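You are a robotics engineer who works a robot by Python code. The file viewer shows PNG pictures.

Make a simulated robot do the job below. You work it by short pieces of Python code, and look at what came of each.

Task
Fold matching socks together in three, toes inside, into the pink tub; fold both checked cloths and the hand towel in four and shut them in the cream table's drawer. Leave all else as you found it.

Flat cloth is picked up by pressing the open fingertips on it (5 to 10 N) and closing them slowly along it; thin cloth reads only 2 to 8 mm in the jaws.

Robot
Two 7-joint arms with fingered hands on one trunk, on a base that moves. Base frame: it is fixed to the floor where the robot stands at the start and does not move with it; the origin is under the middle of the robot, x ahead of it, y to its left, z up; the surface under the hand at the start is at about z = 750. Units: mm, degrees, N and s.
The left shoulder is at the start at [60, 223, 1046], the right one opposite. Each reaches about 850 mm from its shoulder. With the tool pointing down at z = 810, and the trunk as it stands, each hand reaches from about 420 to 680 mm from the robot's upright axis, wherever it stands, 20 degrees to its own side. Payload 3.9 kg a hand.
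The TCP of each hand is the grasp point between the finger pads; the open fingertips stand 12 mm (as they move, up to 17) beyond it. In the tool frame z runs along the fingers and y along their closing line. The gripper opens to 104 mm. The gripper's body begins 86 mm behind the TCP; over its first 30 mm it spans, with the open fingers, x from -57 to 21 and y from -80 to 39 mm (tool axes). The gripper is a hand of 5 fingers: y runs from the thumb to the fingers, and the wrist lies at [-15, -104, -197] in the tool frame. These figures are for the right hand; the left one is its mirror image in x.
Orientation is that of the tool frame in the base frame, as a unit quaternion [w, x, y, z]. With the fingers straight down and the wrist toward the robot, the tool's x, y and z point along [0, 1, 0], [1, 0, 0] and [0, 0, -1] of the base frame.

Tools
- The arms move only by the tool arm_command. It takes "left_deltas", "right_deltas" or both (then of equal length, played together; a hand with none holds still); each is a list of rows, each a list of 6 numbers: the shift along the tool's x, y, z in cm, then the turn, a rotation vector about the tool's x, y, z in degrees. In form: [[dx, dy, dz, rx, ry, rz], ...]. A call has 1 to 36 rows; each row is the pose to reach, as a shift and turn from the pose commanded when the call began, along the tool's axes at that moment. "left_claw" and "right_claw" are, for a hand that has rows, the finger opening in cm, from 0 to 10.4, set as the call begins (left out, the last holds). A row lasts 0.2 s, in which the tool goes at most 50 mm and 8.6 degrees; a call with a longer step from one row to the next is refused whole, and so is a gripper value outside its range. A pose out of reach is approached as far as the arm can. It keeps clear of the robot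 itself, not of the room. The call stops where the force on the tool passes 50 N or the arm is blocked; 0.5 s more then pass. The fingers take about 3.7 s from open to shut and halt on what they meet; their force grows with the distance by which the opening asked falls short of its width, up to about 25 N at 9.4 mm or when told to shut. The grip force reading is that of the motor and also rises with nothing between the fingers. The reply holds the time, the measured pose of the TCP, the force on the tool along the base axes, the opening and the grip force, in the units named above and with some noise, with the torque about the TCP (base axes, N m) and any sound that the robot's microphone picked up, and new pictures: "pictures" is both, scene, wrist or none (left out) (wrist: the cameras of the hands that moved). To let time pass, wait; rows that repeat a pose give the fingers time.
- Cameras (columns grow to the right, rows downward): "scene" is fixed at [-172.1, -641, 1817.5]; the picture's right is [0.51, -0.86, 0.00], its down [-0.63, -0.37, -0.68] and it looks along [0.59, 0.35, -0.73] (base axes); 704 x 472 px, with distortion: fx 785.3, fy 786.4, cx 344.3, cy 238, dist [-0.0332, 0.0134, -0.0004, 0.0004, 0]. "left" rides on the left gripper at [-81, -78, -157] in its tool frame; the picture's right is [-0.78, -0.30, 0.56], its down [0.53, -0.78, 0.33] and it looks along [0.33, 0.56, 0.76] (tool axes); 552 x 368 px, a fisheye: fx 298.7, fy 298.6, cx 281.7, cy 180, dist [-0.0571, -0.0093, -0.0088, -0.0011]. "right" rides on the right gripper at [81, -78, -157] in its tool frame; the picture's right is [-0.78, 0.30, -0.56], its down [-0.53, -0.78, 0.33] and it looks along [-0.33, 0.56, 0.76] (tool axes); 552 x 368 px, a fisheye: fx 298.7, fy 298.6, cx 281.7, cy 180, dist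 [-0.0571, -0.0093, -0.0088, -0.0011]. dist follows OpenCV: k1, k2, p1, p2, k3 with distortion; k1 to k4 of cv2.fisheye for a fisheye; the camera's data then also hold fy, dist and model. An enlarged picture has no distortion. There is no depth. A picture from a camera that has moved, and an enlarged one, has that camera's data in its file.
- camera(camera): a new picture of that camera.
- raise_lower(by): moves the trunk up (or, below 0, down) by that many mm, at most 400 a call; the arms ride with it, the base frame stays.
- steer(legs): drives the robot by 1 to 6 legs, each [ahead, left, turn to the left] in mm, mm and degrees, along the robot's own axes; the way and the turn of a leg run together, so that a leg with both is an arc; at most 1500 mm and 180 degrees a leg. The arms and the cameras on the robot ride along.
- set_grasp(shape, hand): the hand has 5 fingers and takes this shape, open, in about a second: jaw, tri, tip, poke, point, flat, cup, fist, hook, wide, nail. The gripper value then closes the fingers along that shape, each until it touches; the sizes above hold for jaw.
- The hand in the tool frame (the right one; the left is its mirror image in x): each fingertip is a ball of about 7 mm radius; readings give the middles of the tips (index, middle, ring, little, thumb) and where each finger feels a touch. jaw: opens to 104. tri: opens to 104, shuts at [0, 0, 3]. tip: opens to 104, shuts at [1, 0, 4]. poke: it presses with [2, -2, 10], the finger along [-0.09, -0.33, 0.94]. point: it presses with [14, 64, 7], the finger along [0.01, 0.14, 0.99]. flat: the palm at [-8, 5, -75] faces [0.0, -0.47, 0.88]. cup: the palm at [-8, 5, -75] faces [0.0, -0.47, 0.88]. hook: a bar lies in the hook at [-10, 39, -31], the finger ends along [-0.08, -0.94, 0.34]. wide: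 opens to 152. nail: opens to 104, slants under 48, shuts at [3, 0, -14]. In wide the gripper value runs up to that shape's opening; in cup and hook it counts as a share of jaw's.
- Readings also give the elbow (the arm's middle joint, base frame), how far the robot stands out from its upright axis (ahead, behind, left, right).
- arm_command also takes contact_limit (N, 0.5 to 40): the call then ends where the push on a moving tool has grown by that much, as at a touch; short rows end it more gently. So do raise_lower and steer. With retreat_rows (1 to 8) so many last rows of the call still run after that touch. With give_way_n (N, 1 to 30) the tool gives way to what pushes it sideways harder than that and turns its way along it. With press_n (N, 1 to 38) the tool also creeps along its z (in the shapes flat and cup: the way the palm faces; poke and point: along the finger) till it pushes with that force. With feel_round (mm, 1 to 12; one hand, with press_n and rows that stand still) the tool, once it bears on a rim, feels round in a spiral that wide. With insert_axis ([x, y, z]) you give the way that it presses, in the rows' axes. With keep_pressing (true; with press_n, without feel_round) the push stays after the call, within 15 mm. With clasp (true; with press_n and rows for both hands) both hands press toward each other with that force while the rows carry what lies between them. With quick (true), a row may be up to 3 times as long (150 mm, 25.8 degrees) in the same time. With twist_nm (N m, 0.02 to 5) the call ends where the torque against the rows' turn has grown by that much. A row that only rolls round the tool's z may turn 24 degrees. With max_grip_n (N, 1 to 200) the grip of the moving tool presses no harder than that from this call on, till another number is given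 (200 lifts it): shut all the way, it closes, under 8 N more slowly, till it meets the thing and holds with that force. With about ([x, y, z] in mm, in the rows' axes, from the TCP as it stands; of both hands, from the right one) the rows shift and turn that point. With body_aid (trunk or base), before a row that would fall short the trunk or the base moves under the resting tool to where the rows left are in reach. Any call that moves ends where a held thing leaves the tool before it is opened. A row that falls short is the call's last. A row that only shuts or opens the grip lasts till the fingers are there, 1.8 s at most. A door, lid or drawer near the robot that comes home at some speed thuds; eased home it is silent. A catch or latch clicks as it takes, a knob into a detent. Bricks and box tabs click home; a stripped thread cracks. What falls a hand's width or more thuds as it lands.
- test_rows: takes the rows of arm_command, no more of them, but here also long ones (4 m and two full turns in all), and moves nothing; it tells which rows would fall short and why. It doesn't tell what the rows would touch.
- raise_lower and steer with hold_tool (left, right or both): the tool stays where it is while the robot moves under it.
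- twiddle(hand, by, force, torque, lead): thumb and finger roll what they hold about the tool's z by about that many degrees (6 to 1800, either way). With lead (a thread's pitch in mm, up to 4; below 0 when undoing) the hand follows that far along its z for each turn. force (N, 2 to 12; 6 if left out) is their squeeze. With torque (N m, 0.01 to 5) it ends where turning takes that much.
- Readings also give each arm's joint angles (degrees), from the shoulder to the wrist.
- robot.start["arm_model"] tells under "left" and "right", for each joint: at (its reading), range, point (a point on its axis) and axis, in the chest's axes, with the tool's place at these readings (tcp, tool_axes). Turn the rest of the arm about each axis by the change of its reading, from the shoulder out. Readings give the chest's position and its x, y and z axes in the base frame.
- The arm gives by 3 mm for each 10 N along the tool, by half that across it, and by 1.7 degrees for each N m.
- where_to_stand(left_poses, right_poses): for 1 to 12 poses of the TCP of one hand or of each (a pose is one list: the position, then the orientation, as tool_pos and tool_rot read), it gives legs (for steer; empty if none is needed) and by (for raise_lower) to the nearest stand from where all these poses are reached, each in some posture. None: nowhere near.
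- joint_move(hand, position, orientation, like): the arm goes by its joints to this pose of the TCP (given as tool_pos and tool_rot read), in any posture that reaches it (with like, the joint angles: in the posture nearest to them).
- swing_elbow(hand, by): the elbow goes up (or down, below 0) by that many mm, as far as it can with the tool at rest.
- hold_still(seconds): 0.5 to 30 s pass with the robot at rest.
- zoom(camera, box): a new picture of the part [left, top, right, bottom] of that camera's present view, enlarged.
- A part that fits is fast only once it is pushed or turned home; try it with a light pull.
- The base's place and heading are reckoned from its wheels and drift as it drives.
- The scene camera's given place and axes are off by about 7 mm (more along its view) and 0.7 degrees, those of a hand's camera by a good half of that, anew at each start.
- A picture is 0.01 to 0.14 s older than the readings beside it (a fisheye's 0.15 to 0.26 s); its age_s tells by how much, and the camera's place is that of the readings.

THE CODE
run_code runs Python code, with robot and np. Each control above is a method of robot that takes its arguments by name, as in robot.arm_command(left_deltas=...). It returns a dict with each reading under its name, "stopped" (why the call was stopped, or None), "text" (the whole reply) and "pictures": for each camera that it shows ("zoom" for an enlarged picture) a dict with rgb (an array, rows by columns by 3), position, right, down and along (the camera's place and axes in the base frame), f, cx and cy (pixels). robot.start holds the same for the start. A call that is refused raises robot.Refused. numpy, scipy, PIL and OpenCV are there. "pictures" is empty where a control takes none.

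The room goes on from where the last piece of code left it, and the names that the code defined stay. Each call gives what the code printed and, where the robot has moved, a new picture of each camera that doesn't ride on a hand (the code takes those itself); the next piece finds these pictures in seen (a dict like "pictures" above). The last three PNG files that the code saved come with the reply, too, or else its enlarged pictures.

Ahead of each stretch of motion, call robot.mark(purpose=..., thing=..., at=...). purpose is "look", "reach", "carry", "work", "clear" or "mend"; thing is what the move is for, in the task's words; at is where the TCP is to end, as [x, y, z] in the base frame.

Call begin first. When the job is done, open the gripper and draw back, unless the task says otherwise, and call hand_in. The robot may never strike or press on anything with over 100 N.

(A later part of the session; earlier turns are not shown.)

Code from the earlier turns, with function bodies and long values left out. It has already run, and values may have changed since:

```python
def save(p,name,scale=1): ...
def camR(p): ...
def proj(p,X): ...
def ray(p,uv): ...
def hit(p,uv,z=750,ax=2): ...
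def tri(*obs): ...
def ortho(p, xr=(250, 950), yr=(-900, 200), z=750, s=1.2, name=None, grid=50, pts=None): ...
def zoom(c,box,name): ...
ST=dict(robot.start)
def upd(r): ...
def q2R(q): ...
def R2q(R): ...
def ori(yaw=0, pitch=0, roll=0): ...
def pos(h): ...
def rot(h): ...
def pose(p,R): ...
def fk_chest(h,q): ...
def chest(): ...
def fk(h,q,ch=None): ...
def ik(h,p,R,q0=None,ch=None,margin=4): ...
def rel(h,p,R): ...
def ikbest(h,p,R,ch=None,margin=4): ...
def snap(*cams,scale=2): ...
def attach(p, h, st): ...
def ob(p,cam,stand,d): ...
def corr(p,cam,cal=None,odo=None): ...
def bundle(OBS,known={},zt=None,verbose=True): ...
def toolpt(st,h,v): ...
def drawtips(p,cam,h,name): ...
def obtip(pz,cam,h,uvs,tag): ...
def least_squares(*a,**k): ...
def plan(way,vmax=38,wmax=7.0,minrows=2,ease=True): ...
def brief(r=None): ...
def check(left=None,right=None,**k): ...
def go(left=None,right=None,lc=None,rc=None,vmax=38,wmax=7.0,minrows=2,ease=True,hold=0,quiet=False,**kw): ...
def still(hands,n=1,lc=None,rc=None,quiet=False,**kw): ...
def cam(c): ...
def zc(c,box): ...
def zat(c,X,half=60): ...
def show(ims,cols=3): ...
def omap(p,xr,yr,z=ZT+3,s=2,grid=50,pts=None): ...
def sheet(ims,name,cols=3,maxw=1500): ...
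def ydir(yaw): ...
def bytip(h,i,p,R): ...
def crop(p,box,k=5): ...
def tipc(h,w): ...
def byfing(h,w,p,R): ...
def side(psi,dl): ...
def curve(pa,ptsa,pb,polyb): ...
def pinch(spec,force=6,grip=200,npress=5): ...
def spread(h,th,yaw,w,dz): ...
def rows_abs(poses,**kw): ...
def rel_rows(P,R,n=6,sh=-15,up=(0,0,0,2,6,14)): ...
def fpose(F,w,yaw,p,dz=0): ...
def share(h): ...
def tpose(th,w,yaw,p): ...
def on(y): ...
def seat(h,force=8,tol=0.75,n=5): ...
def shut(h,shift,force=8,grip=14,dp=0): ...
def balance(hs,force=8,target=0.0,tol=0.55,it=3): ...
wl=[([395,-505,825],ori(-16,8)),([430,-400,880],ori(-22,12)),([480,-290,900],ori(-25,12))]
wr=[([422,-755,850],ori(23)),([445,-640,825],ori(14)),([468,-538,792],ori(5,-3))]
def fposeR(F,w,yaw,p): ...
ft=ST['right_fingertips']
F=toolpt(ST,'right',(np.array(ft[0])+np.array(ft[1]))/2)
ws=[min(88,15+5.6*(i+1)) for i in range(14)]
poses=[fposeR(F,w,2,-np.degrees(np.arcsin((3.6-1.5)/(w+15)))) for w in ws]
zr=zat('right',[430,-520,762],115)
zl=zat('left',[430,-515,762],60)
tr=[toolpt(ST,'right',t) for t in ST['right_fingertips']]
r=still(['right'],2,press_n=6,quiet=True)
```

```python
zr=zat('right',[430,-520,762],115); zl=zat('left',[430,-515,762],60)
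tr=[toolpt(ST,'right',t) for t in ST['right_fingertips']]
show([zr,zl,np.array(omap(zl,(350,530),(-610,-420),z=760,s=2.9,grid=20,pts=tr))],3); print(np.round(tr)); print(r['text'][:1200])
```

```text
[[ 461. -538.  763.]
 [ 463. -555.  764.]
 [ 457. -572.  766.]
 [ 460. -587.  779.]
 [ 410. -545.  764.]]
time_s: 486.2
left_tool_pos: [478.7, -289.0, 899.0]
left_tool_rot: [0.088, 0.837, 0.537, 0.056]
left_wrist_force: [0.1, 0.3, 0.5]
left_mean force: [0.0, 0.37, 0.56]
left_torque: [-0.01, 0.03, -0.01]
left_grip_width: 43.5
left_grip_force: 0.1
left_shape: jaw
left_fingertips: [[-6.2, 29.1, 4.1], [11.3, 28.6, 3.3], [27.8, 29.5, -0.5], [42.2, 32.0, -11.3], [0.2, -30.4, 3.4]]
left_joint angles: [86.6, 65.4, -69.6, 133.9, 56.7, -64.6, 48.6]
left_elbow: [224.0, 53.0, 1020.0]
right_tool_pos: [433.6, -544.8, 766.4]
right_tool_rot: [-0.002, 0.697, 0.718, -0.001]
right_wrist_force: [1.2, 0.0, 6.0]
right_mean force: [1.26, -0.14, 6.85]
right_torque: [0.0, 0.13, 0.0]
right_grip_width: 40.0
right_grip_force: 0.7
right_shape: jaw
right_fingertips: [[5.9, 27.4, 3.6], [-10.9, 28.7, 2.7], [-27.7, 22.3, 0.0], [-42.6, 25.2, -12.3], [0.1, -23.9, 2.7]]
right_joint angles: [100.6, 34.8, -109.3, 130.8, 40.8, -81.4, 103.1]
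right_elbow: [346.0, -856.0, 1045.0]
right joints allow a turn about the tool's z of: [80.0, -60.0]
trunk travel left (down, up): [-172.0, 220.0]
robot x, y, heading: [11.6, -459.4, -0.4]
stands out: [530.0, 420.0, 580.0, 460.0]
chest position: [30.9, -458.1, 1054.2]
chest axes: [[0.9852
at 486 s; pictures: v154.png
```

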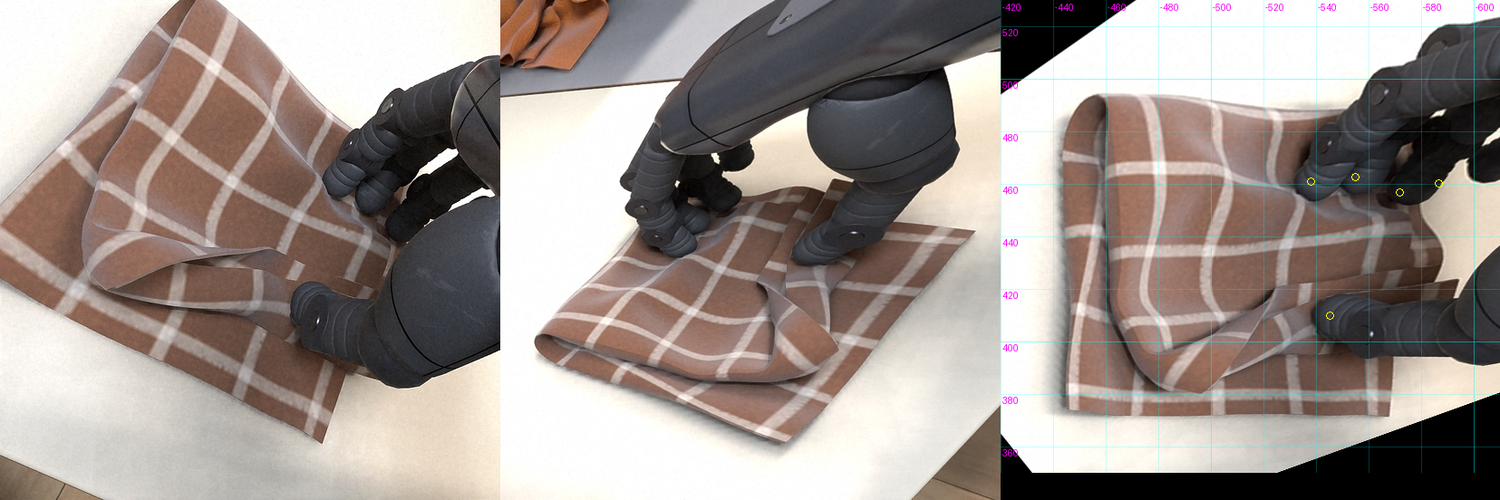

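```python
P=pos('right').copy(); R=rot('right')
robot.mark(purpose='carry',thing='brown checked cloth, folded',at=[433,-641,766])
r=go(None,[(P+[-3,-96,0],R)],vmax=20,press_n=6)
P=pos('right').copy(); print(share('right'))
robot.mark(purpose='mend',thing='brown checked cloth, hem of the flap',at=[421,-641,765])
sh=[2.8,5.2,5,2.5,0,-2.8,-5.6,-8.4,-10,-10,-10]
y=np.r_[ydir(2),0]
r=rows_abs({'right':[(P+y*s,ori(2,-0.5-0.06*i)) for i,s in enumerate(sh)]},right_claw=8.8,press_n=5); print(share('right'))
zr=zat('right',[430,-615,762],115); zl=zat('left',[430,-610,762],50)
tr=[toolpt(ST,'right',t) for t in ST['right_fingertips']]
show([zr,zl,np.array(omap(zl,(340,520),(-710,-520),z=760,s=2.9,grid=20,pts=tr))],3); print(np.round(tr))
```

```text
left [ 478.6 -289.2  899.1] yaw/pitch/roll [-24.6  12.   -0. ] F [0.0, 0.3, 0.5] w 43.5 g 0.0 elb [224.0, 53.0, 1020.0]
right [ 430.3 -640.4  766.7] yaw/pitch/roll [ 1.8 -0.3  0.2] F [-0.2, 1.6, 5.3] w 40.3 g 1.0 elb [264.0, -945.0, 1047.0]
  > right joints allow a turn about the tool's z of: [90.0, -50.0]
(5.3, 'lever along y (mm):', -24.5)
left [ 478.7 -289.5  899.2] yaw/pitch/roll [-24.7  12.   -0. ] F [0.1, 0.3, 0.4] w 43.5 g 0.1 elb [224.0, 53.0, 1020.0]
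right [ 421.9 -641.5  764.4] yaw/pitch/roll [ 1.9 -0.2 -0.1] F [1.1, -0.1, 4.6] w 78.1 g 0.7 elb [262.0, -947.0, 1044.0]
  > right joints allow a turn about the tool's z of: [90.0, -50.0]
(4.6, 'lever along y (mm):', 39.0)
[[ 467. -634.  759.]
 [ 470. -651.  761.]
 [ 463. -668.  764.]
 [ 466. -682.  777.]
 [ 376. -643.  762.]]
at 491 s; pictures: scene, v155.png
```

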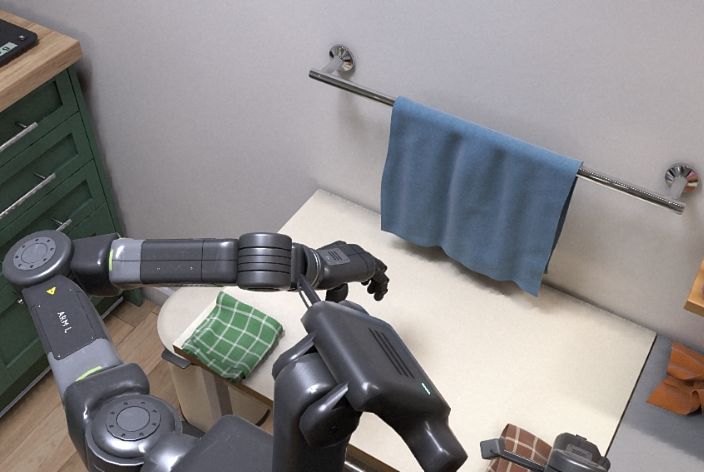

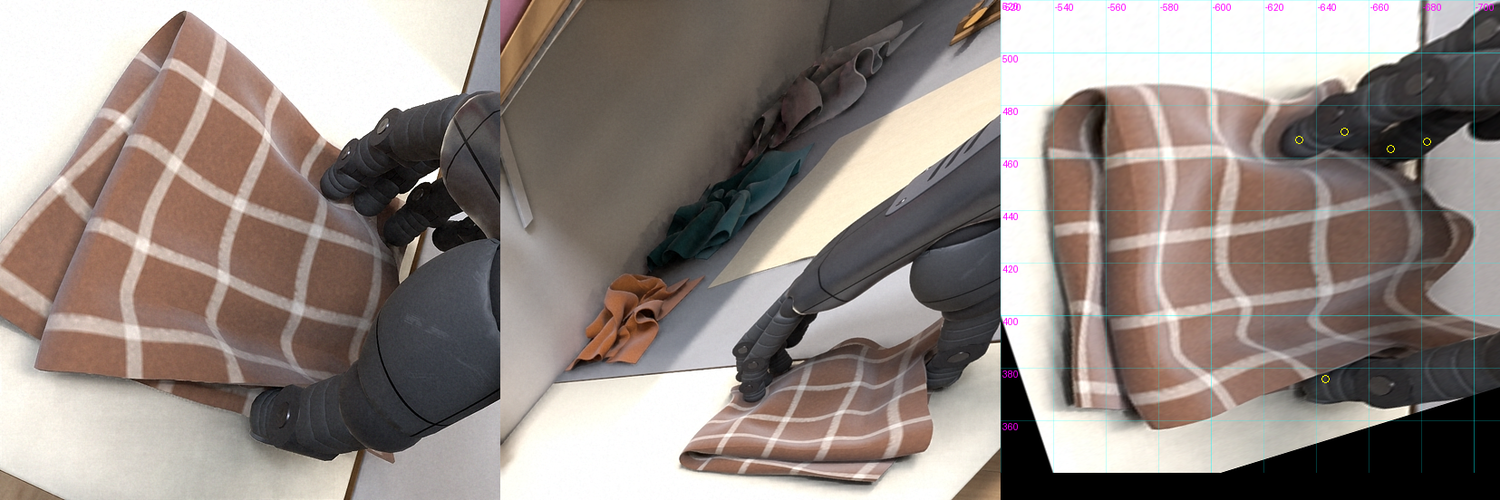

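```python
P=pos('right').copy()
wr=[(P+[-3,0,7],ori(3,6)),(P+[-20,0,13],ori(6,9)),(P+[-22,4,45],ori(8,8)),(P+[5,30,100],ori(8,10))]
if check(None,wr,vmax=20):
    robot.mark(purpose='clear',thing='brown checked cloth, folded',at=[float(v) for v in wr[-1][0]])
    r=go(None,wr,vmax=20)
    zr=zat('right',[430,-610,762],90); zl=zat('left',[430,-610,762],36); z1=zc('scene',[480,380,620,472])
    show([zr,zl,z1,np.array(omap(zl,(340,520),(-710,-520),z=760,s=2.9,grid=20))],2)
```

```text
9 rows: right hand would fall short: row 3, 4, 5, 6, 7, 8, 9 (row 3: joint 4 at its end (1 is at the shoulder); short by 11.0 mm and 2.0 degrees; the last pose is in reach with the trunk moved by 50.0 mm; with body_aid the robot looks for a place from which the rows are in reach)
at 491 s; pictures: scene
```

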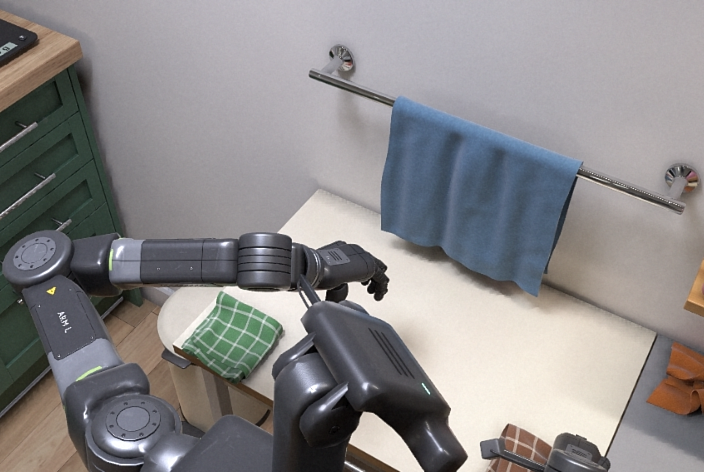

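```python
wr=[(P+[-1,0,7],ori(4,1)),(P+[-8,0,12],ori(8,0)),(P+[-8,2,40],ori(12,0)),(P+[35,30,105],ori(12,6))]
if check(None,wr,vmax=18):
    robot.mark(purpose='clear',thing='brown checked cloth, folded',at=[float(v) for v in wr[-1][0]])
    r=go(None,wr,vmax=18,rc=9.8)
    zr=zat('right',[430,-610,762],90); zl=zat('left',[430,-610,762],36); z1=zc('scene',[480,380,620,472])
    show([zr,zl,z1,np.array(omap(zl,(340,520),(-710,-520),z=760,s=2.9,grid=20))],2)
```

```text
10 rows: every row is in reach
left [ 478.7 -289.5  899.2] yaw/pitch/roll [-24.6  12.   -0. ] F [0.0, 0.6, 0.5] w 43.5 g 0.0 elb [224.0, 53.0, 1020.0]
right [ 455.8 -611.6  866.7] yaw/pitch/roll [12.1  5.5 -0.1] F [-0.3, 0.0, 0.4] w 93.8 g 0.0 elb [262.0, -943.0, 1093.0]
  > right joints allow a turn about the tool's z of: [100.0, -230.0]
at 494 s; pictures: scene, v156.png
```

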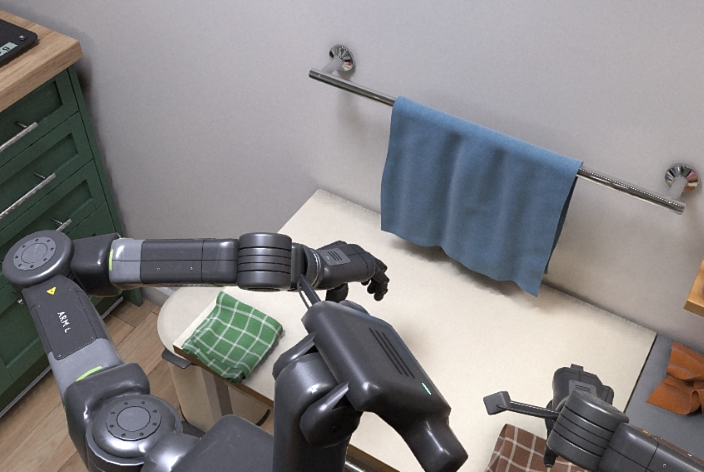

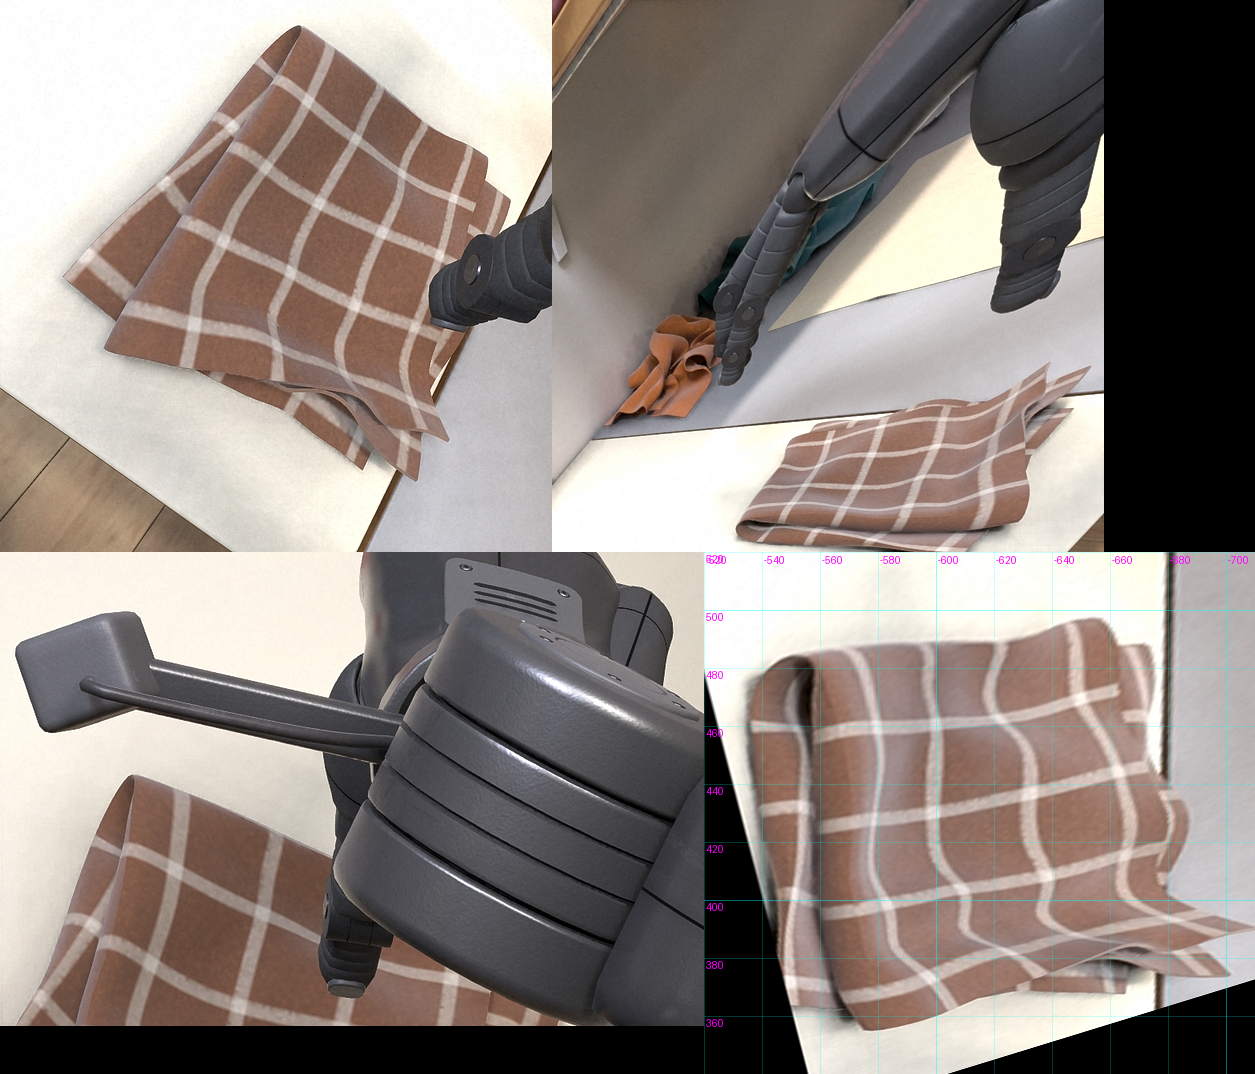

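```python
robot.mark(purpose='reach',thing='hand towel',at=[660,-470,1140])
r=upd(robot.steer(legs=[[0,112,0]])); brief(r); print(ST['robot x, y, heading'])
wl=[([560,-205,1040],ori(-12,24)),([655,-228,1135],ori(-4,30))]
wr=[([550,-482,1030],ori(8,20)),([650,-468,1135],ori(2,30))]
if check(wl,wr):
    r=go(wl,wr,lc=5.0,rc=5.0)
    pl=cam('left'); pr=cam('right'); ps=cam('scene')
    show([pl,pr],2)
```

```text
left [ 480.  -178.8  899. ] yaw/pitch/roll [-24.7  12.   -0. ] F [0.0, 0.6, 0.4] w 43.5 g 0.0 elb [225.0, 163.0, 1020.0]
right [ 457.3 -500.6  866.6] yaw/pitch/roll [12.1  5.5 -0.1] F [-0.2, 0.1, 0.4] w 93.8 g 0.1 elb [263.0, -833.0, 1092.0]
[10.5, -350.7, -0.5]
11 rows: every row is in reach
left [ 655.3 -228.4 1135.1] yaw/pitch/roll [-4.1 30.1  0. ] F [-0.3, 1.1, 1.0] w 49.0 g 0.0 elb [350.0, 38.0, 1106.0]
right [ 650.  -469.5 1134.8] yaw/pitch/roll [ 1.8 29.9  0.1] F [-0.2, 0.1, 0.3] w 49.3 g 0.1 elb [310.0, -746.0, 1187.0]
  > left joints allow a turn about the tool's z of: [130.0, -130.0]
  > right joints allow a turn about the tool's z of: [130.0, -130.0]
at 499 s; pictures: scene, v157.png
```

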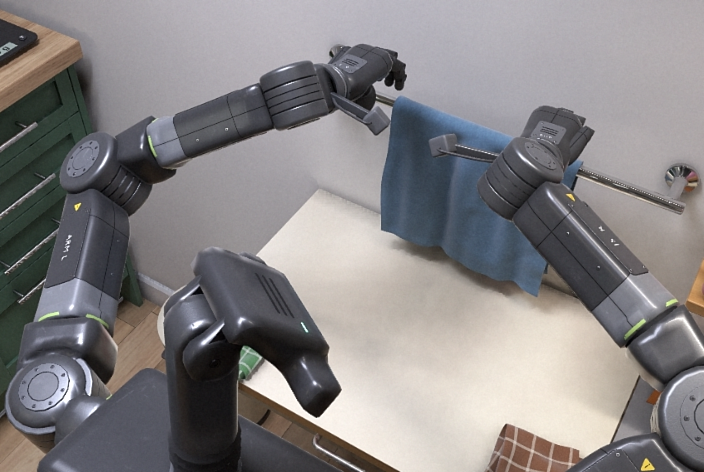

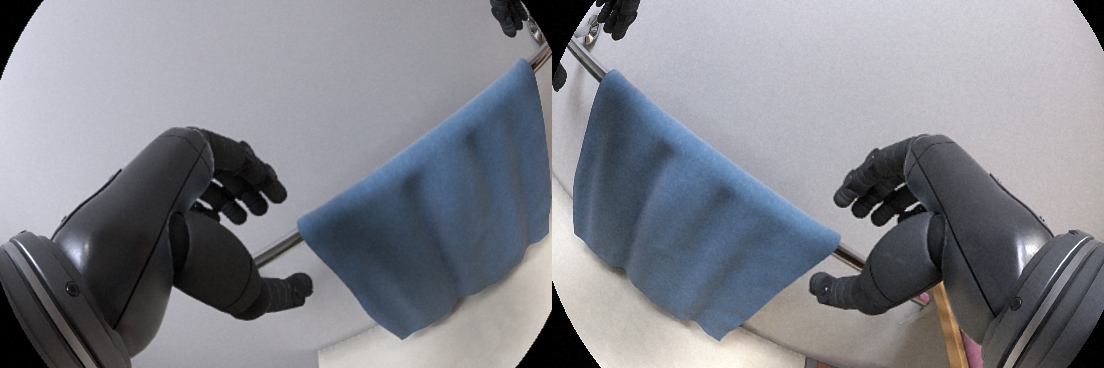

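```python
A1=zc('left',[255,185,345,275]); A2=zc('right',[15,30,105,120]); B1=zc('right',[245,195,335,285]); B2=zc('left',[480,20,552,110])
S1=zc('scene',[365,75,440,125]); S2=zc('scene',[550,140,625,190])
show([A1,A2,B1,B2],2); show([S1,S2],2)
```

```text
at 499 s; pictures: v158.png, v159.png
```

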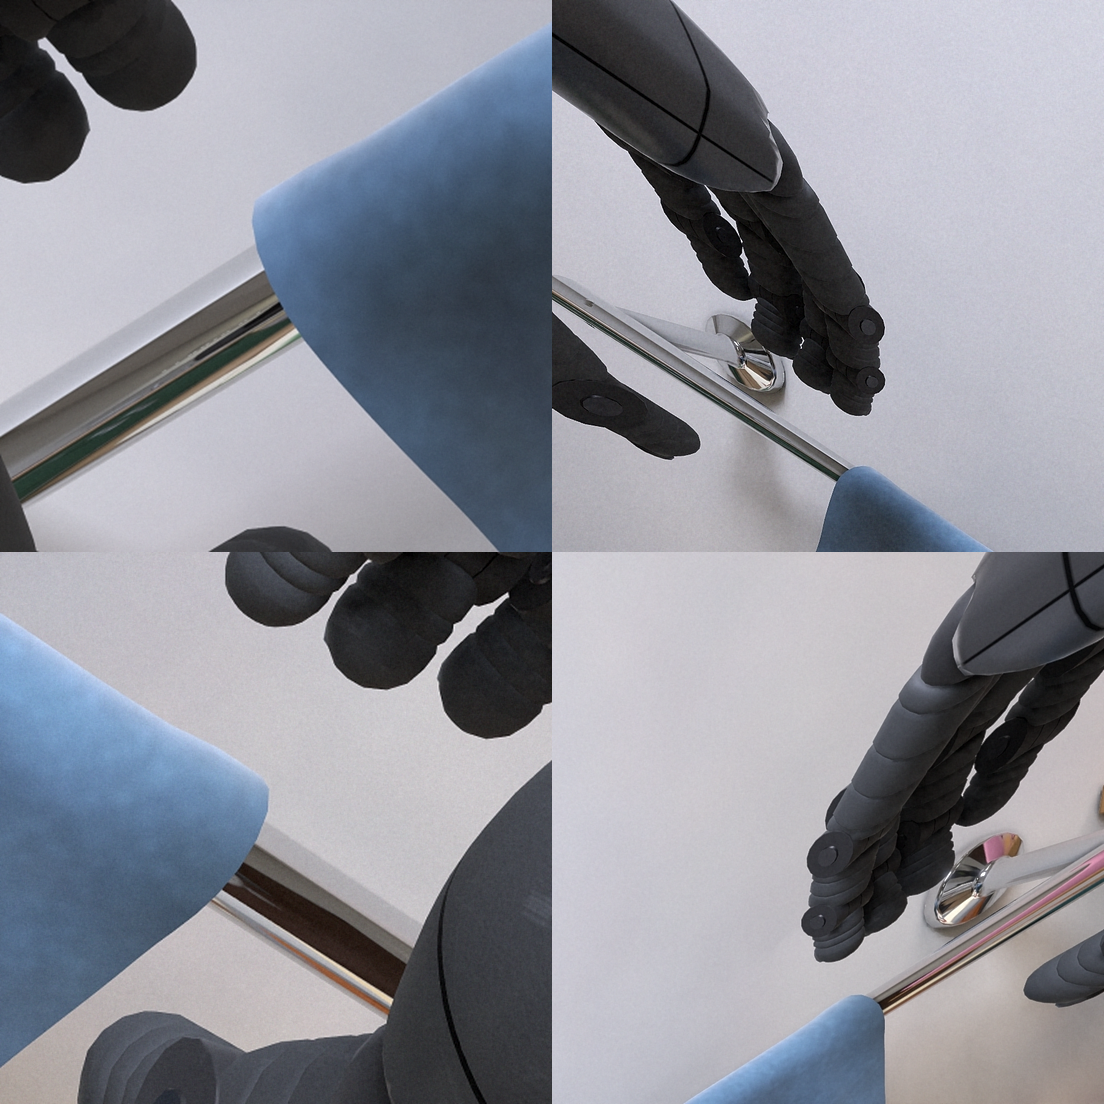

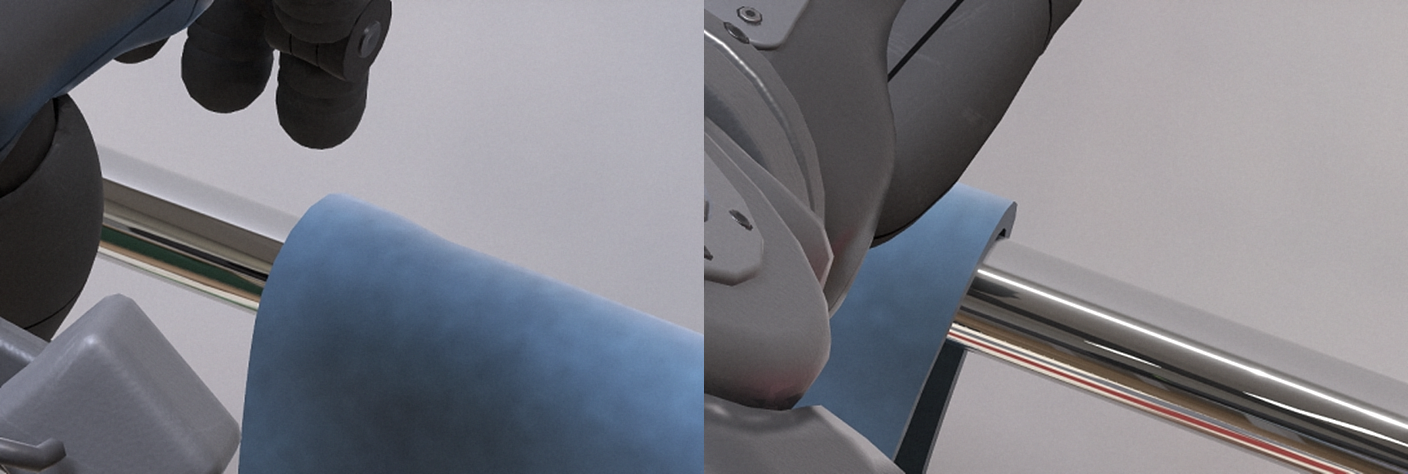

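```python
print('left end',tri((A1,(276,293)),(A2,(290,475))), 'with scene',tri((A1,(276,293)),(A2,(290,475)),(S1,(270,262))))
print('right end',tri((B1,(240,316)),(B2,(327,454))), 'with scene',tri((B1,(240,316)),(B2,(327,454)),(S2,(270,290))))
print('top L',tri((A1,(255,203)),(A2,(312,466))),'top R',tri((B1,(268,236)),(B2,(315,443))))
print('bottom L',tri((pl,(404,339)),(pr,(22,233)),(ps,(381,231))),'bottom R',tri((pr,(168,341)),(ps,(538,297))))
# rail diameter
for p,a,b,X in ((A1,(255,245),(303,338),[735,-197,1068]),(B1,(265,273),(212,352),[728,-500,1068])):
    va,vb=ray(p,a)[0],ray(p,b)[0]; print(np.linalg.norm(va-vb)*np.linalg.norm(np.array(X)-p['position']))
print('flange',hit(A2,(195,355),1068).round(),hit(B2,(418,330),1068).round())
```

```text
left end (array([ 722.8, -211.1, 1081.2]), [0.4, 0.4]) with scene (array([ 726.9, -207.7, 1078.5]), [1.7, 0.5, 1.9])
right end (array([ 713.6, -511.3, 1080.4]), [0.5, 0.5]) with scene (array([ 711.4, -508.9, 1083. ]), [0.8, 1.3, 1.6])
top L (array([ 730.6, -216.2, 1092.2]), [0.4, 0.4]) top R (array([ 711.6, -503.1, 1095.6]), [2.5, 2.5])
bottom L (array([ 717.8, -201.7,  797.2]), [3.7, 2.1, 3.2]) bottom R (array([ 707.3, -502.3,  803.3]), [0.0, 0.0])
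17.383538962273988
16.394325449325002
flange [ 816.  -59. 1068.] [ 797. -660. 1068.]
at 499 s; pictures: none, as the robot has not moved
```

```python
S3=zc('scene',[505,240,595,305]); show([S3],1)
print(proj(S3,np.array([707,-502,803.])),[ (z,proj(S3,np.array([730,-508,z])).round()) for z in (810,820,830,840)])
```

```text
[262.11073497 415.5968769 ] [(810, array([328., 340.])), (820, array([336., 312.])), (830, array([344., 283.])), (840, array([352., 255.]))]
at 499 s; pictures: v160.png
```

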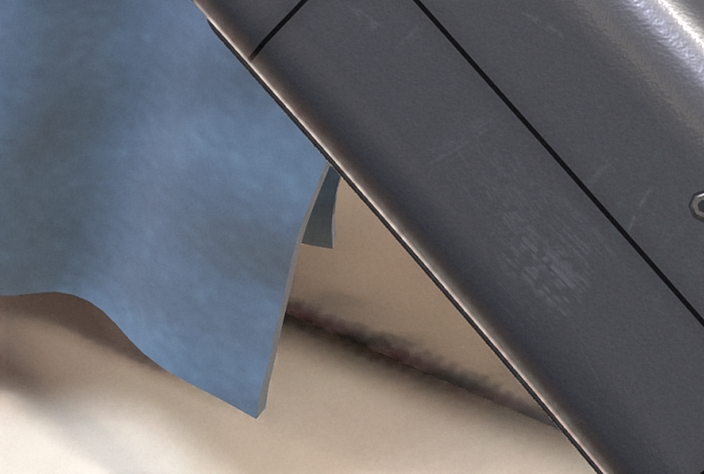

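```python
wl=[([652,-234,1105],ori(-3,58)),([672,-237,1071],ori(-2,88))]
wr=[([645,-476,1105],ori(0,58)),([663,-479,1072],ori(-2,88))]
ok=check(wl,wr)
print(check(wl+[([718,-238,1075],ori(-2,88)),([690,-238,1100],ori(-2,88)),([600,-230,1320],ori(-2,70))],wr+[([709,-480,1075],ori(-2,88)),([681,-480,1100],ori(-2,88)),([591,-472,1320],ori(-2,70))]))
if ok:
    robot.mark(purpose='reach',thing='hand towel',at=[663,-479,1072])
    r=go(wl,wr)
    pl=cam('left'); pr=cam('right')
    show([pl,pr],2)
```

```text
11 rows: every row is in reach
19 rows: every row is in reach
True
left [ 671.1 -236.4 1071.1] yaw/pitch/roll [ 1.9 87.7 -3.8] F [-0.6, 1.2, 2.6] w 49.0 g 0.1 elb [331.0, 55.0, 958.0]
right [ 662.6 -478.6 1072.2] yaw/pitch/roll [ 4.  88.  -5.8] F [-0.5, 0.3, 0.4] w 49.3 g 0.2 elb [342.0, -753.0, 1062.0]
  > left joints allow a turn about the tool's z of: [120.0, -170.0]
  > right joints allow a turn about the tool's z of: [170.0, -110.0]
at 501 s; pictures: scene, v161.png
```

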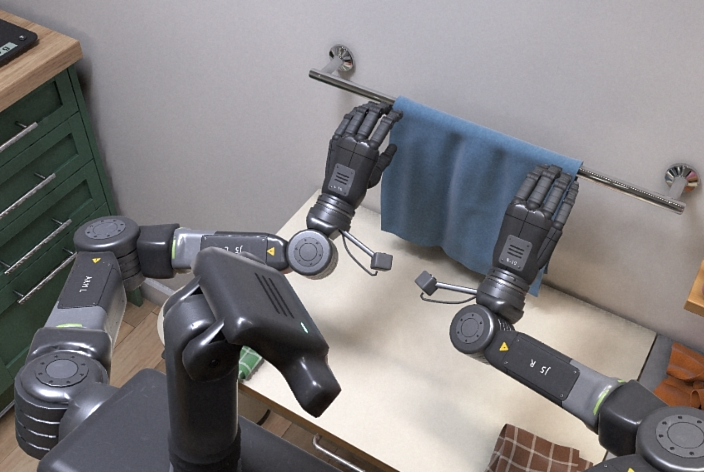

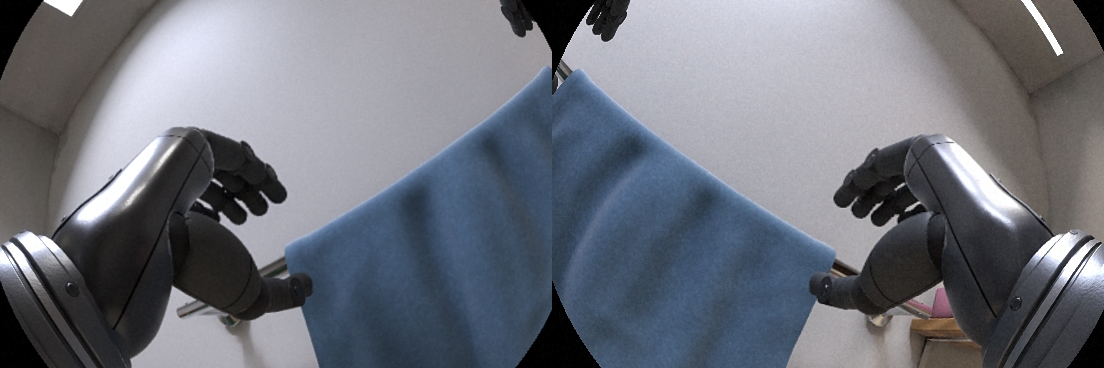

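```python
C1=zc('left',[250,220,330,300]); D1=zc('right',[245,222,325,302]); show([C1,D1],2)
```

```text
at 501 s; pictures: v162.png
```

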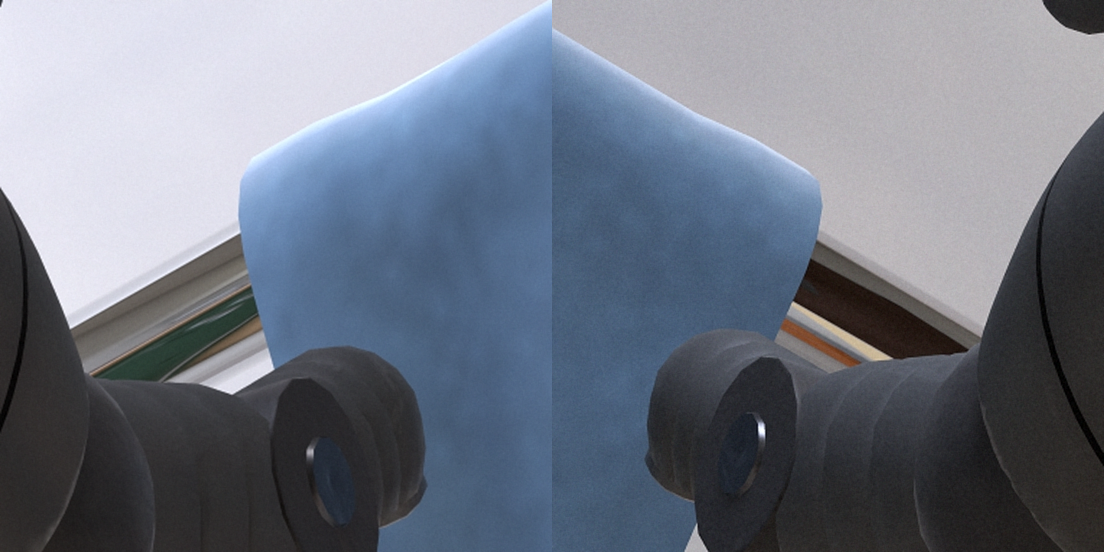

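```python
def planes(p,e1,e2):
    out=[]
    for e in (e1,e2):
        n=np.cross(ray(p,e[0])[0],ray(p,e[1])[0]); n/=np.linalg.norm(n); n*=np.sign(n[2]); out.append(n)
    return out
obsL=[(A1,[(255,245),(0,400)],[(303,338),(25,503)]),(C1,[(238,218),(65,313)],[(266,347),(200,383)])]
obsR=[(B1,[(265,273),(422,370)],[(212,352),(385,467)]),(D1,[(270,228),(432,322)],None)]
for obs,y in ((obsL,-195),(obsR,-525)):
    A=[];b=[]
    for p,e1,e2 in obs:
        for e,sg in ((e1,-1),(e2,1)):
            if e is None: continue
            n=planes(p,e,e)[0]; A.append([n[0],n[2]]); b.append(n@p['position']-n[1]*y+sg*8.3)
    s=np.linalg.lstsq(np.array(A),np.array(b),rcond=None)[0]; print(y,s.round(1),(np.array(A)@s-b).round(1))
print(hit(C1,(252,285),714,0).round(1),hit(D1,(252,285),704,0).round(1))
```

```text
-195 [ 735.2 1073.4] [-0.2  0.2 -0.   0. ]
-525 [ 723.7 1074.2] [-0.1  0.1  0. ]
[ 714.  -212.8 1066.4] [ 704.  -506.8 1067.5]
at 501 s; pictures: none, as the robot has not moved
```

```python
RT=ori(-2,88)
wl=[([700,-238,1065],RT),([728.5,-239,1065],RT)]; wr=[([692,-479,1065],RT),([720,-480,1065.5],RT)]
robot.mark(purpose='reach',thing='hand towel',at=[720,-480,1074])
r=go(wl,wr,vmax=14,contact_limit=6)
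if not r['stopped']:
    F0={h:np.array(ST[h+'_wrist_force']) for h in ('left','right')}
    L=pos('left').copy(); Rr_=pos('right').copy()
    up=[1.5,3.5,5.5,7.5,8.7,8.7,8.7,8.7]
    r=rows_abs({'left':[(L+[0,0,u],RT) for u in up],'right':[(Rr_+[0,0,u],RT) for u in up]},left_claw=0,right_claw=0,max_grip_n=8)
    print(ST['left_fingertips'],ST['right_fingertips'])
show([zat('left',pos('left'),70),zat('right',pos('right'),70),zat('right',pos('left'),30),zat('left',pos('right'),30)],2)
```

```text
left [ 728.6 -239.1 1065.6] yaw/pitch/roll [-7.7 88.   5.7] F [-0.8, 1.3, 2.6] w 49.0 g 0.0 elb [348.0, 28.0, 959.0]
right [ 720.5 -480.  1066. ] yaw/pitch/roll [-12.3  88.   10.3] F [-0.7, 0.1, 0.3] w 49.3 g 0.1 elb [356.0, -730.0, 1054.0]
  > left joints allow a turn about the tool's z of: [120.0, -170.0]
  > right joints allow a turn about the tool's z of: [170.0, -110.0]
left [ 727.7 -239.3 1076.4] yaw/pitch/roll [-12.2  88.2  10.4] F [-3.0, 1.5, 6.3] w 14.4 g 8.3 elb [350.0, 29.0, 967.0]
right [ 719.4 -480.2 1078.1] yaw/pitch/roll [  8.2  88.2 -10.2] F [-2.8, 0.3, 5.2] w 11.8 g 7.8 elb [355.0, -732.0, 1059.0]
  > left_mean force: [-1.59, 1.36, 6.01]
  > right_mean force: [-1.37, 0.36, 4.39]
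  > left joints allow a turn about the tool's z of: [120.0, -170.0]
  > right joints allow a turn about the tool's z of: [170.0, -110.0]
[[-6.5, 15.1, 4.0], [10.9, 15.5, 5.2], [28.1, 13.1, 3.2], [43.3, 9.1, -11.9], [-0.2, -20.1, 4.3]] [[6.7, 12.9, 5.7], [-10.8, 14.2, 5.4], [-27.5, 11.8, 1.3], [-42.7, 5.9, -12.0], [0.6, -21.0, 4.2]]
at 508 s; pictures: scene, v163.png
```

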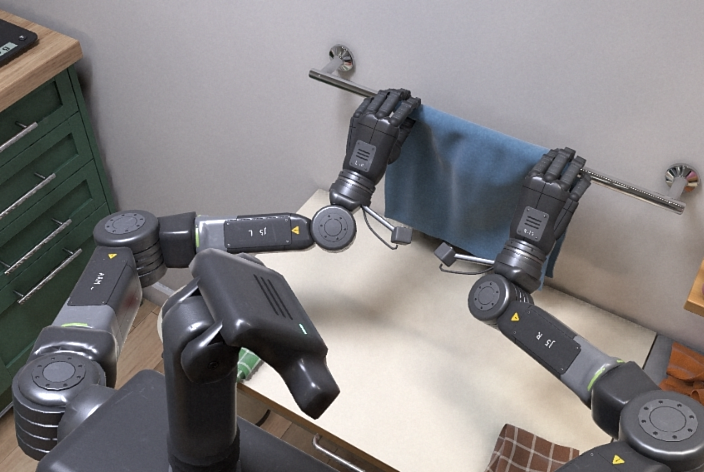

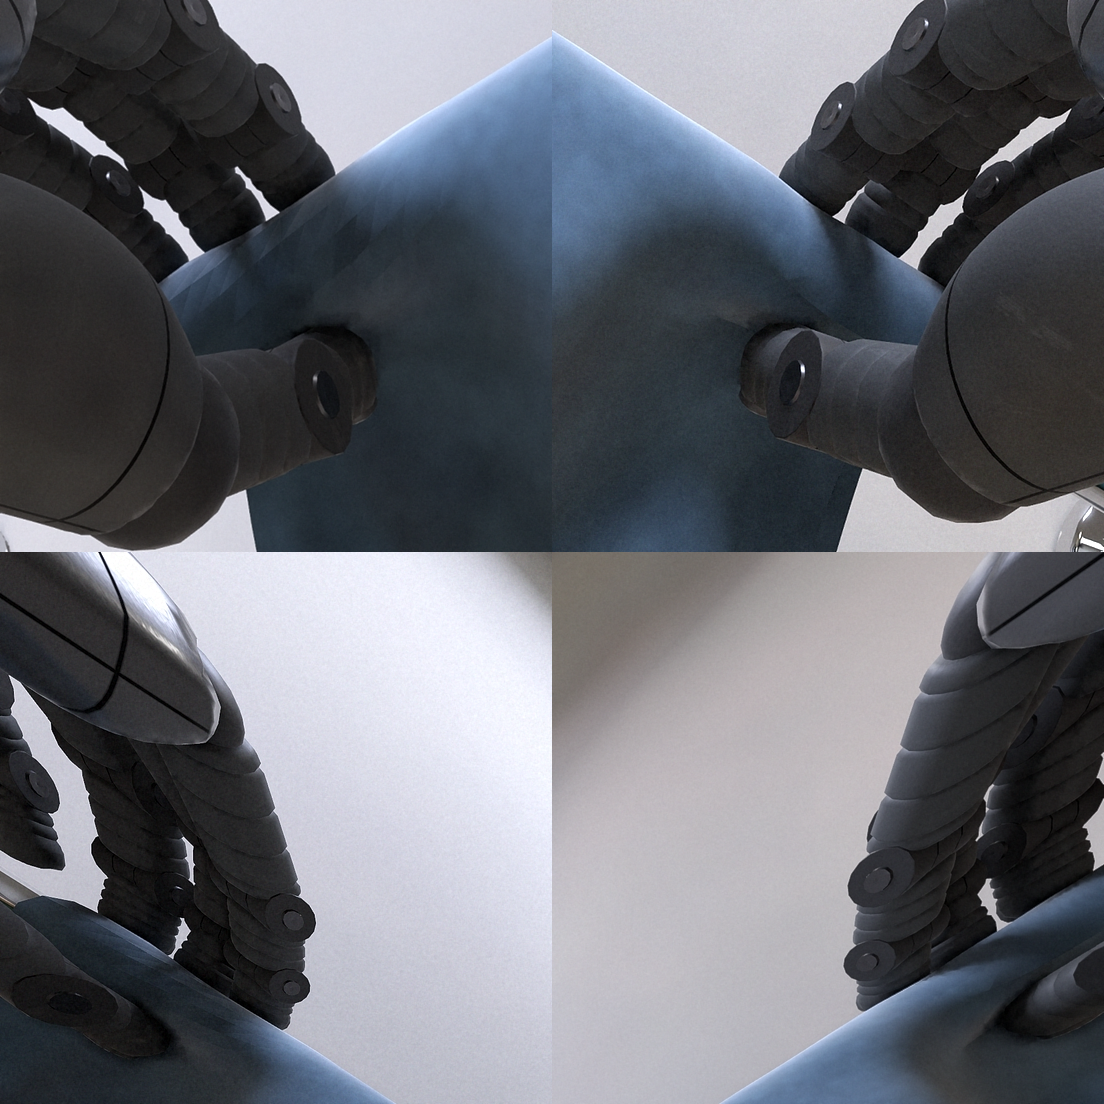

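```python
robot.mark(purpose='work',thing='hand towel: take it off the rail',at=[690,-479,1079])
tl_=pos('left')+[-28,1,-1]; tr_=pos('right')+[-28,1,-2]
for k in range(3):
    L=pos('left').copy(); Rr_=pos('right').copy(); n=max(2,int(np.ceil((L[0]-tl_[0])/1.5)))
    r=rows_abs({'left':[(L+(tl_-L)*(i+1)/n,RT) for i in range(n)],'right':[(Rr_+(tr_-Rr_)*(i+1)/n,RT) for i in range(n)]},left_claw=0,right_claw=0,max_grip_n=10)
    if not r['stopped'] or 'left the tool' not in r['stopped']: break
print(ST['left_fingertips'],ST['right_fingertips'])
show([zat('left',pos('left'),80),zat('right',pos('right'),80),zat('right',pos('left'),30),zat('left',pos('right'),30)],2)
```

```text
left [ 701.6 -237.8 1072.8] yaw/pitch/roll [  9.1  88.  -10.9] F [-0.2, 1.3, 2.5] w 6.1 g 9.2 elb [340.0, 41.0, 961.0]
right [ 692.5 -479.6 1073.2] yaw/pitch/roll [-7.4 87.9  5.3] F [-0.3, 0.3, 0.4] w 0.0 g 10.3 elb [348.0, -743.0, 1060.0]
  > left joints allow a turn about the tool's z of: [120.0, -170.0]
  > right joints allow a turn about the tool's z of: [170.0, -110.0]
[[-6.1, 10.3, 4.6], [11.1, 9.2, 4.0], [26.7, 8.7, 0.6], [42.5, 5.4, -11.5], [-0.4, -7.6, 1.9]] [[6.5, 5.1, 4.8], [-10.9, 6.0, 3.3], [-27.0, 8.6, -1.7], [-42.7, 1.6, -12.5], [1.1, -11.0, 2.9]]
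at 513 s; pictures: scene, v164.png
```

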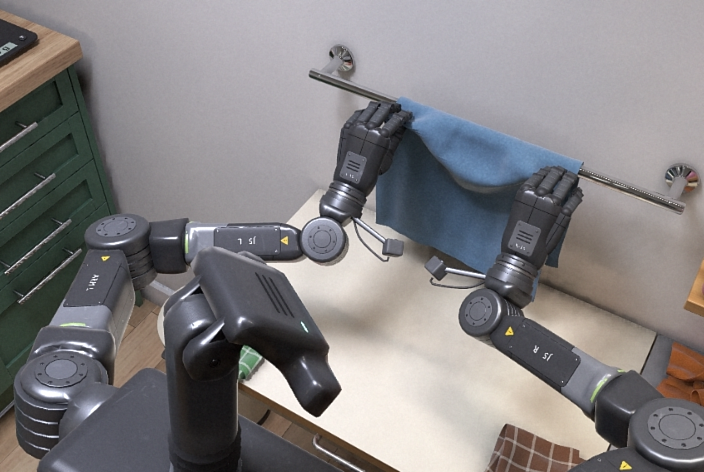

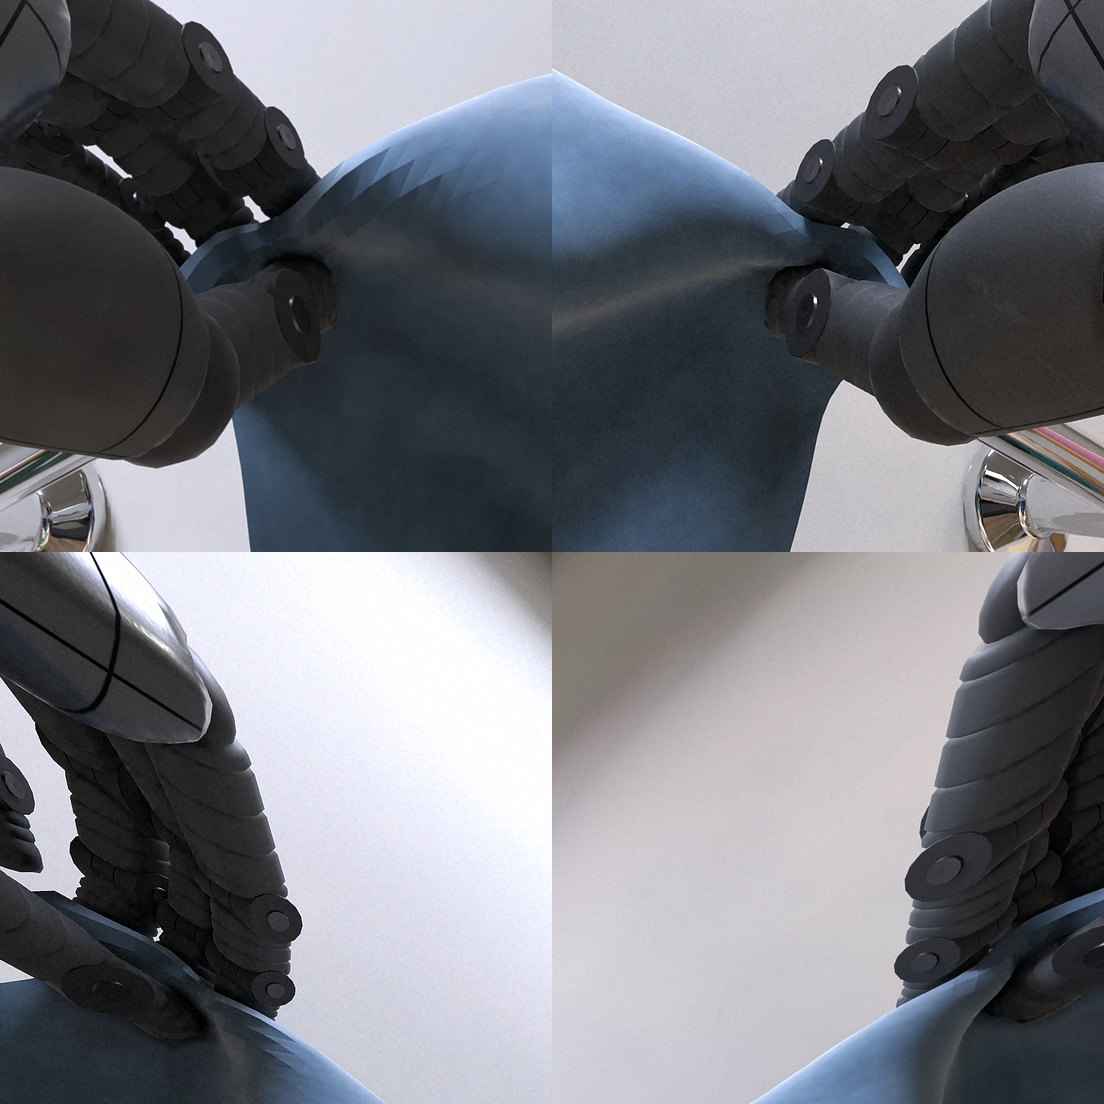

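```python
def pair(c,a,half,pl_,yl,yr):
    o=half*np.array([np.sin(np.radians(-a)),np.cos(np.radians(-a)),0]); c=np.array(c,float)
    return (c+o,ori(yl,pl_)),(c-o,ori(yr,pl_))
W=[pair((668,-357,1130),-2,122,86,-2,-2),pair((628,-352,1235),-2,122.5,78,-2,-2),pair((592,-345,1315),-3,122.5,64,-3,-1),
   pair((540,-318,1290),-18,122.5,40,-20,-8),pair((520,-255,1170),-55,122.5,14,-56,-40),pair((514,-192,1065),-91,122.5,0,-88,-70)]
wl=[w[0] for w in W]; wr=[w[1] for w in W]
print(check(wl,wr,vmax=32))
W2=[pair((514,y,z),-91,122.5,0,-88,-70) for y,z in ((-200,1020),(-330,900),(-480,790))]
print(check(wl+[w[0] for w in W2],wr+[w[1] for w in W2],vmax=32))
```

```text
27 rows: right hand would fall short: row 24, 25, 26, 27 (row 24: the arm would meet the robot's body; short by 17.0 mm and 3.0 degrees; no clear posture reaches the last pose from here; it does with the base 71.0 mm ahead and 71.0 to the left; it does with the tool turned by [28.0, 10.0, 0.0] degrees about the base axes; with body_aid the robot looks for a place from which the rows are in reach)
False
39 rows: right hand would fall short: row 21, 22, 23, 24, 25, 26, 27, 28 (row 21: the arm would meet the robot's body; short by 31.0 mm and 5.0 degrees; another posture of the arm reaches the last pose; with body_aid the robot looks for a place from which the rows are in reach)
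False
at 513 s; pictures: scene
```

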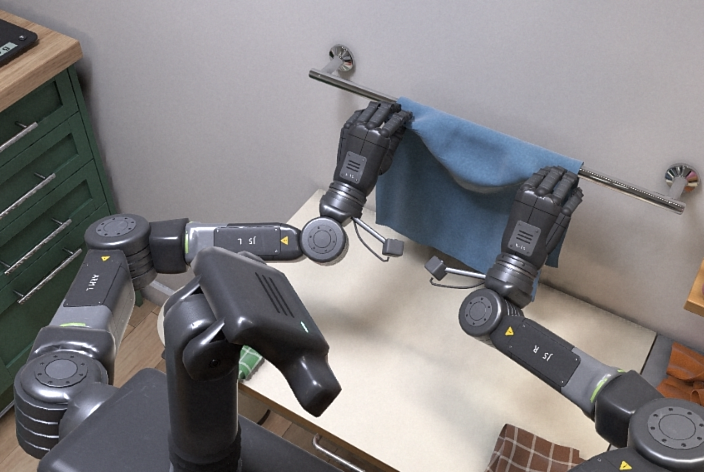

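```python
def pair2(c,a,half,pl_,pr_,yl,yr):
    o=half*np.array([np.sin(np.radians(-a)),np.cos(np.radians(-a)),0]); c=np.array(c,float)
    return (c+o,ori(yl,pl_)),(c-o,ori(yr,pr_))
W0=[pair2((668,-357,1130),-2,122,86,86,-2,-2),pair2((628,-352,1235),-2,122.5,78,78,-2,-2),pair2((592,-350,1315),-2,122.5,64,64,-2,-2)]
V={}
V['cw L->R']=[pair2((540,-318,1290),-18,122.5,40,40,-20,-6),pair2((520,-255,1170),-55,122.5,14,8,-56,-28),pair2((514,-192,1065),-91,122.5,0,-15,-88,-50)]+[pair2((514,y,z),-91,122.5,0,p,-88,yr) for y,z,p,yr in ((-200,1020,-15,-50),(-330,900,-10,-55),(-480,790,0,-60))]
V['cw R->L']=[pair2((540,-380,1290),-18,122.5,40,40,-20,-8),pair2((520,-440,1170),-55,122.5,14,10,-56,-38),pair2((514,-492,1065),-91,122.5,0,0,-88,-65)]+[pair2((514,y,z),-91,122.5,0,p,-88,yr) for y,z,p,yr in ((-485,1020,0,-65),(-350,900,-10,-65),(-200,790,-20,-65))]
V['ccw L->R']=[pair2((540,-318,1290),16,122.5,40,40,6,18),pair2((520,-255,1170),53,122.5,10,14,38,54),pair2((514,-192,1065),89,122.5,0,0,65,88)]+[pair2((514,y,z),89,122.5,p,0,yl,88) for y,z,p,yl in ((-200,1020,0,65),(-330,900,-10,65),(-480,790,-20,65))]
for k,v in V.items():
    W=W0+v; print(k,check([w[0] for w in W],[w[1] for w in W],vmax=34))
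```

```text
38 rows: right hand would fall short: row 23, 24, 25 (row 23: the arm would meet the robot's body; short by 13.0 mm and 3.0 degrees; another posture of the arm reaches the last pose; with body_aid the robot looks for a place from which the rows are in reach)
cw L->R False
38 rows: left hand would fall short: row 22, 23, 24, 25, 26 (row 22: the arm is stretched; short by 11.0 mm and 2.0 degrees; another posture of the arm reaches the last pose; with body_aid the robot looks for a place from which the rows are in reach)
cw R->L False
38 rows: right hand would fall short: row 22, 23, 24, 25, 26, 27 (row 22: the arm is stretched; short by 12.0 mm and 2.0 degrees; another posture of the arm reaches the last pose; with body_aid the robot looks for a place from which the rows are in reach)
ccw L->R False
at 513 s; pictures: scene
```

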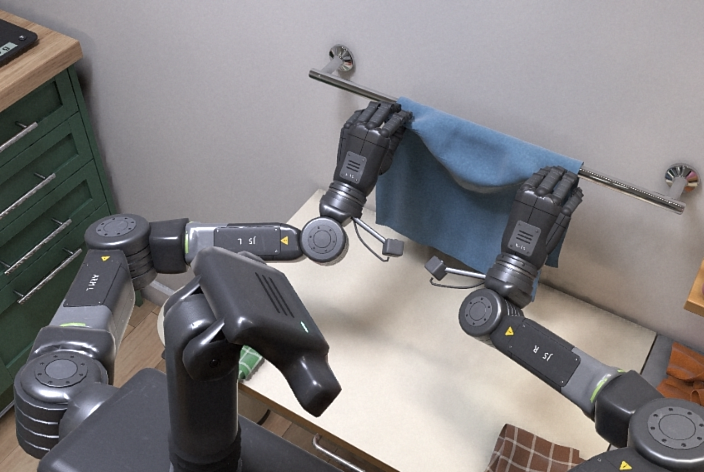

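```python
for yr,pr_,yh,ymid in ((-42,-15,-192,-22),(-45,-22,-195,-25),(-50,-15,-210,-28),(-35,-10,-195,-18)):
    v=[pair2((540,-322,1285),-18,122.5,40,36,-20,-5),pair2((520,-268,1160),-55,122.5,14,0,-56,ymid),pair2((514,yh,1060),-91,122.5,0,pr_,-86,yr)]+[pair2((514,y,z),-91,122.5,0,p,-86,y_) for y,z,p,y_ in ((yh-8,1018,pr_,yr),(-330,900,-12,-58),(-480,790,-10,-68))]
    W=W0+v; print(yr,pr_,yh,check([w[0] for w in W],[w[1] for w in W],vmax=34))
```

```text
38 rows: every row is in reach
-42 -15 -192 True
38 rows: every row is in reach
-45 -22 -195 True
37 rows: every row is in reach
-50 -15 -210 True
38 rows: every row is in reach
-35 -10 -195 True
at 513 s; pictures: scene
```

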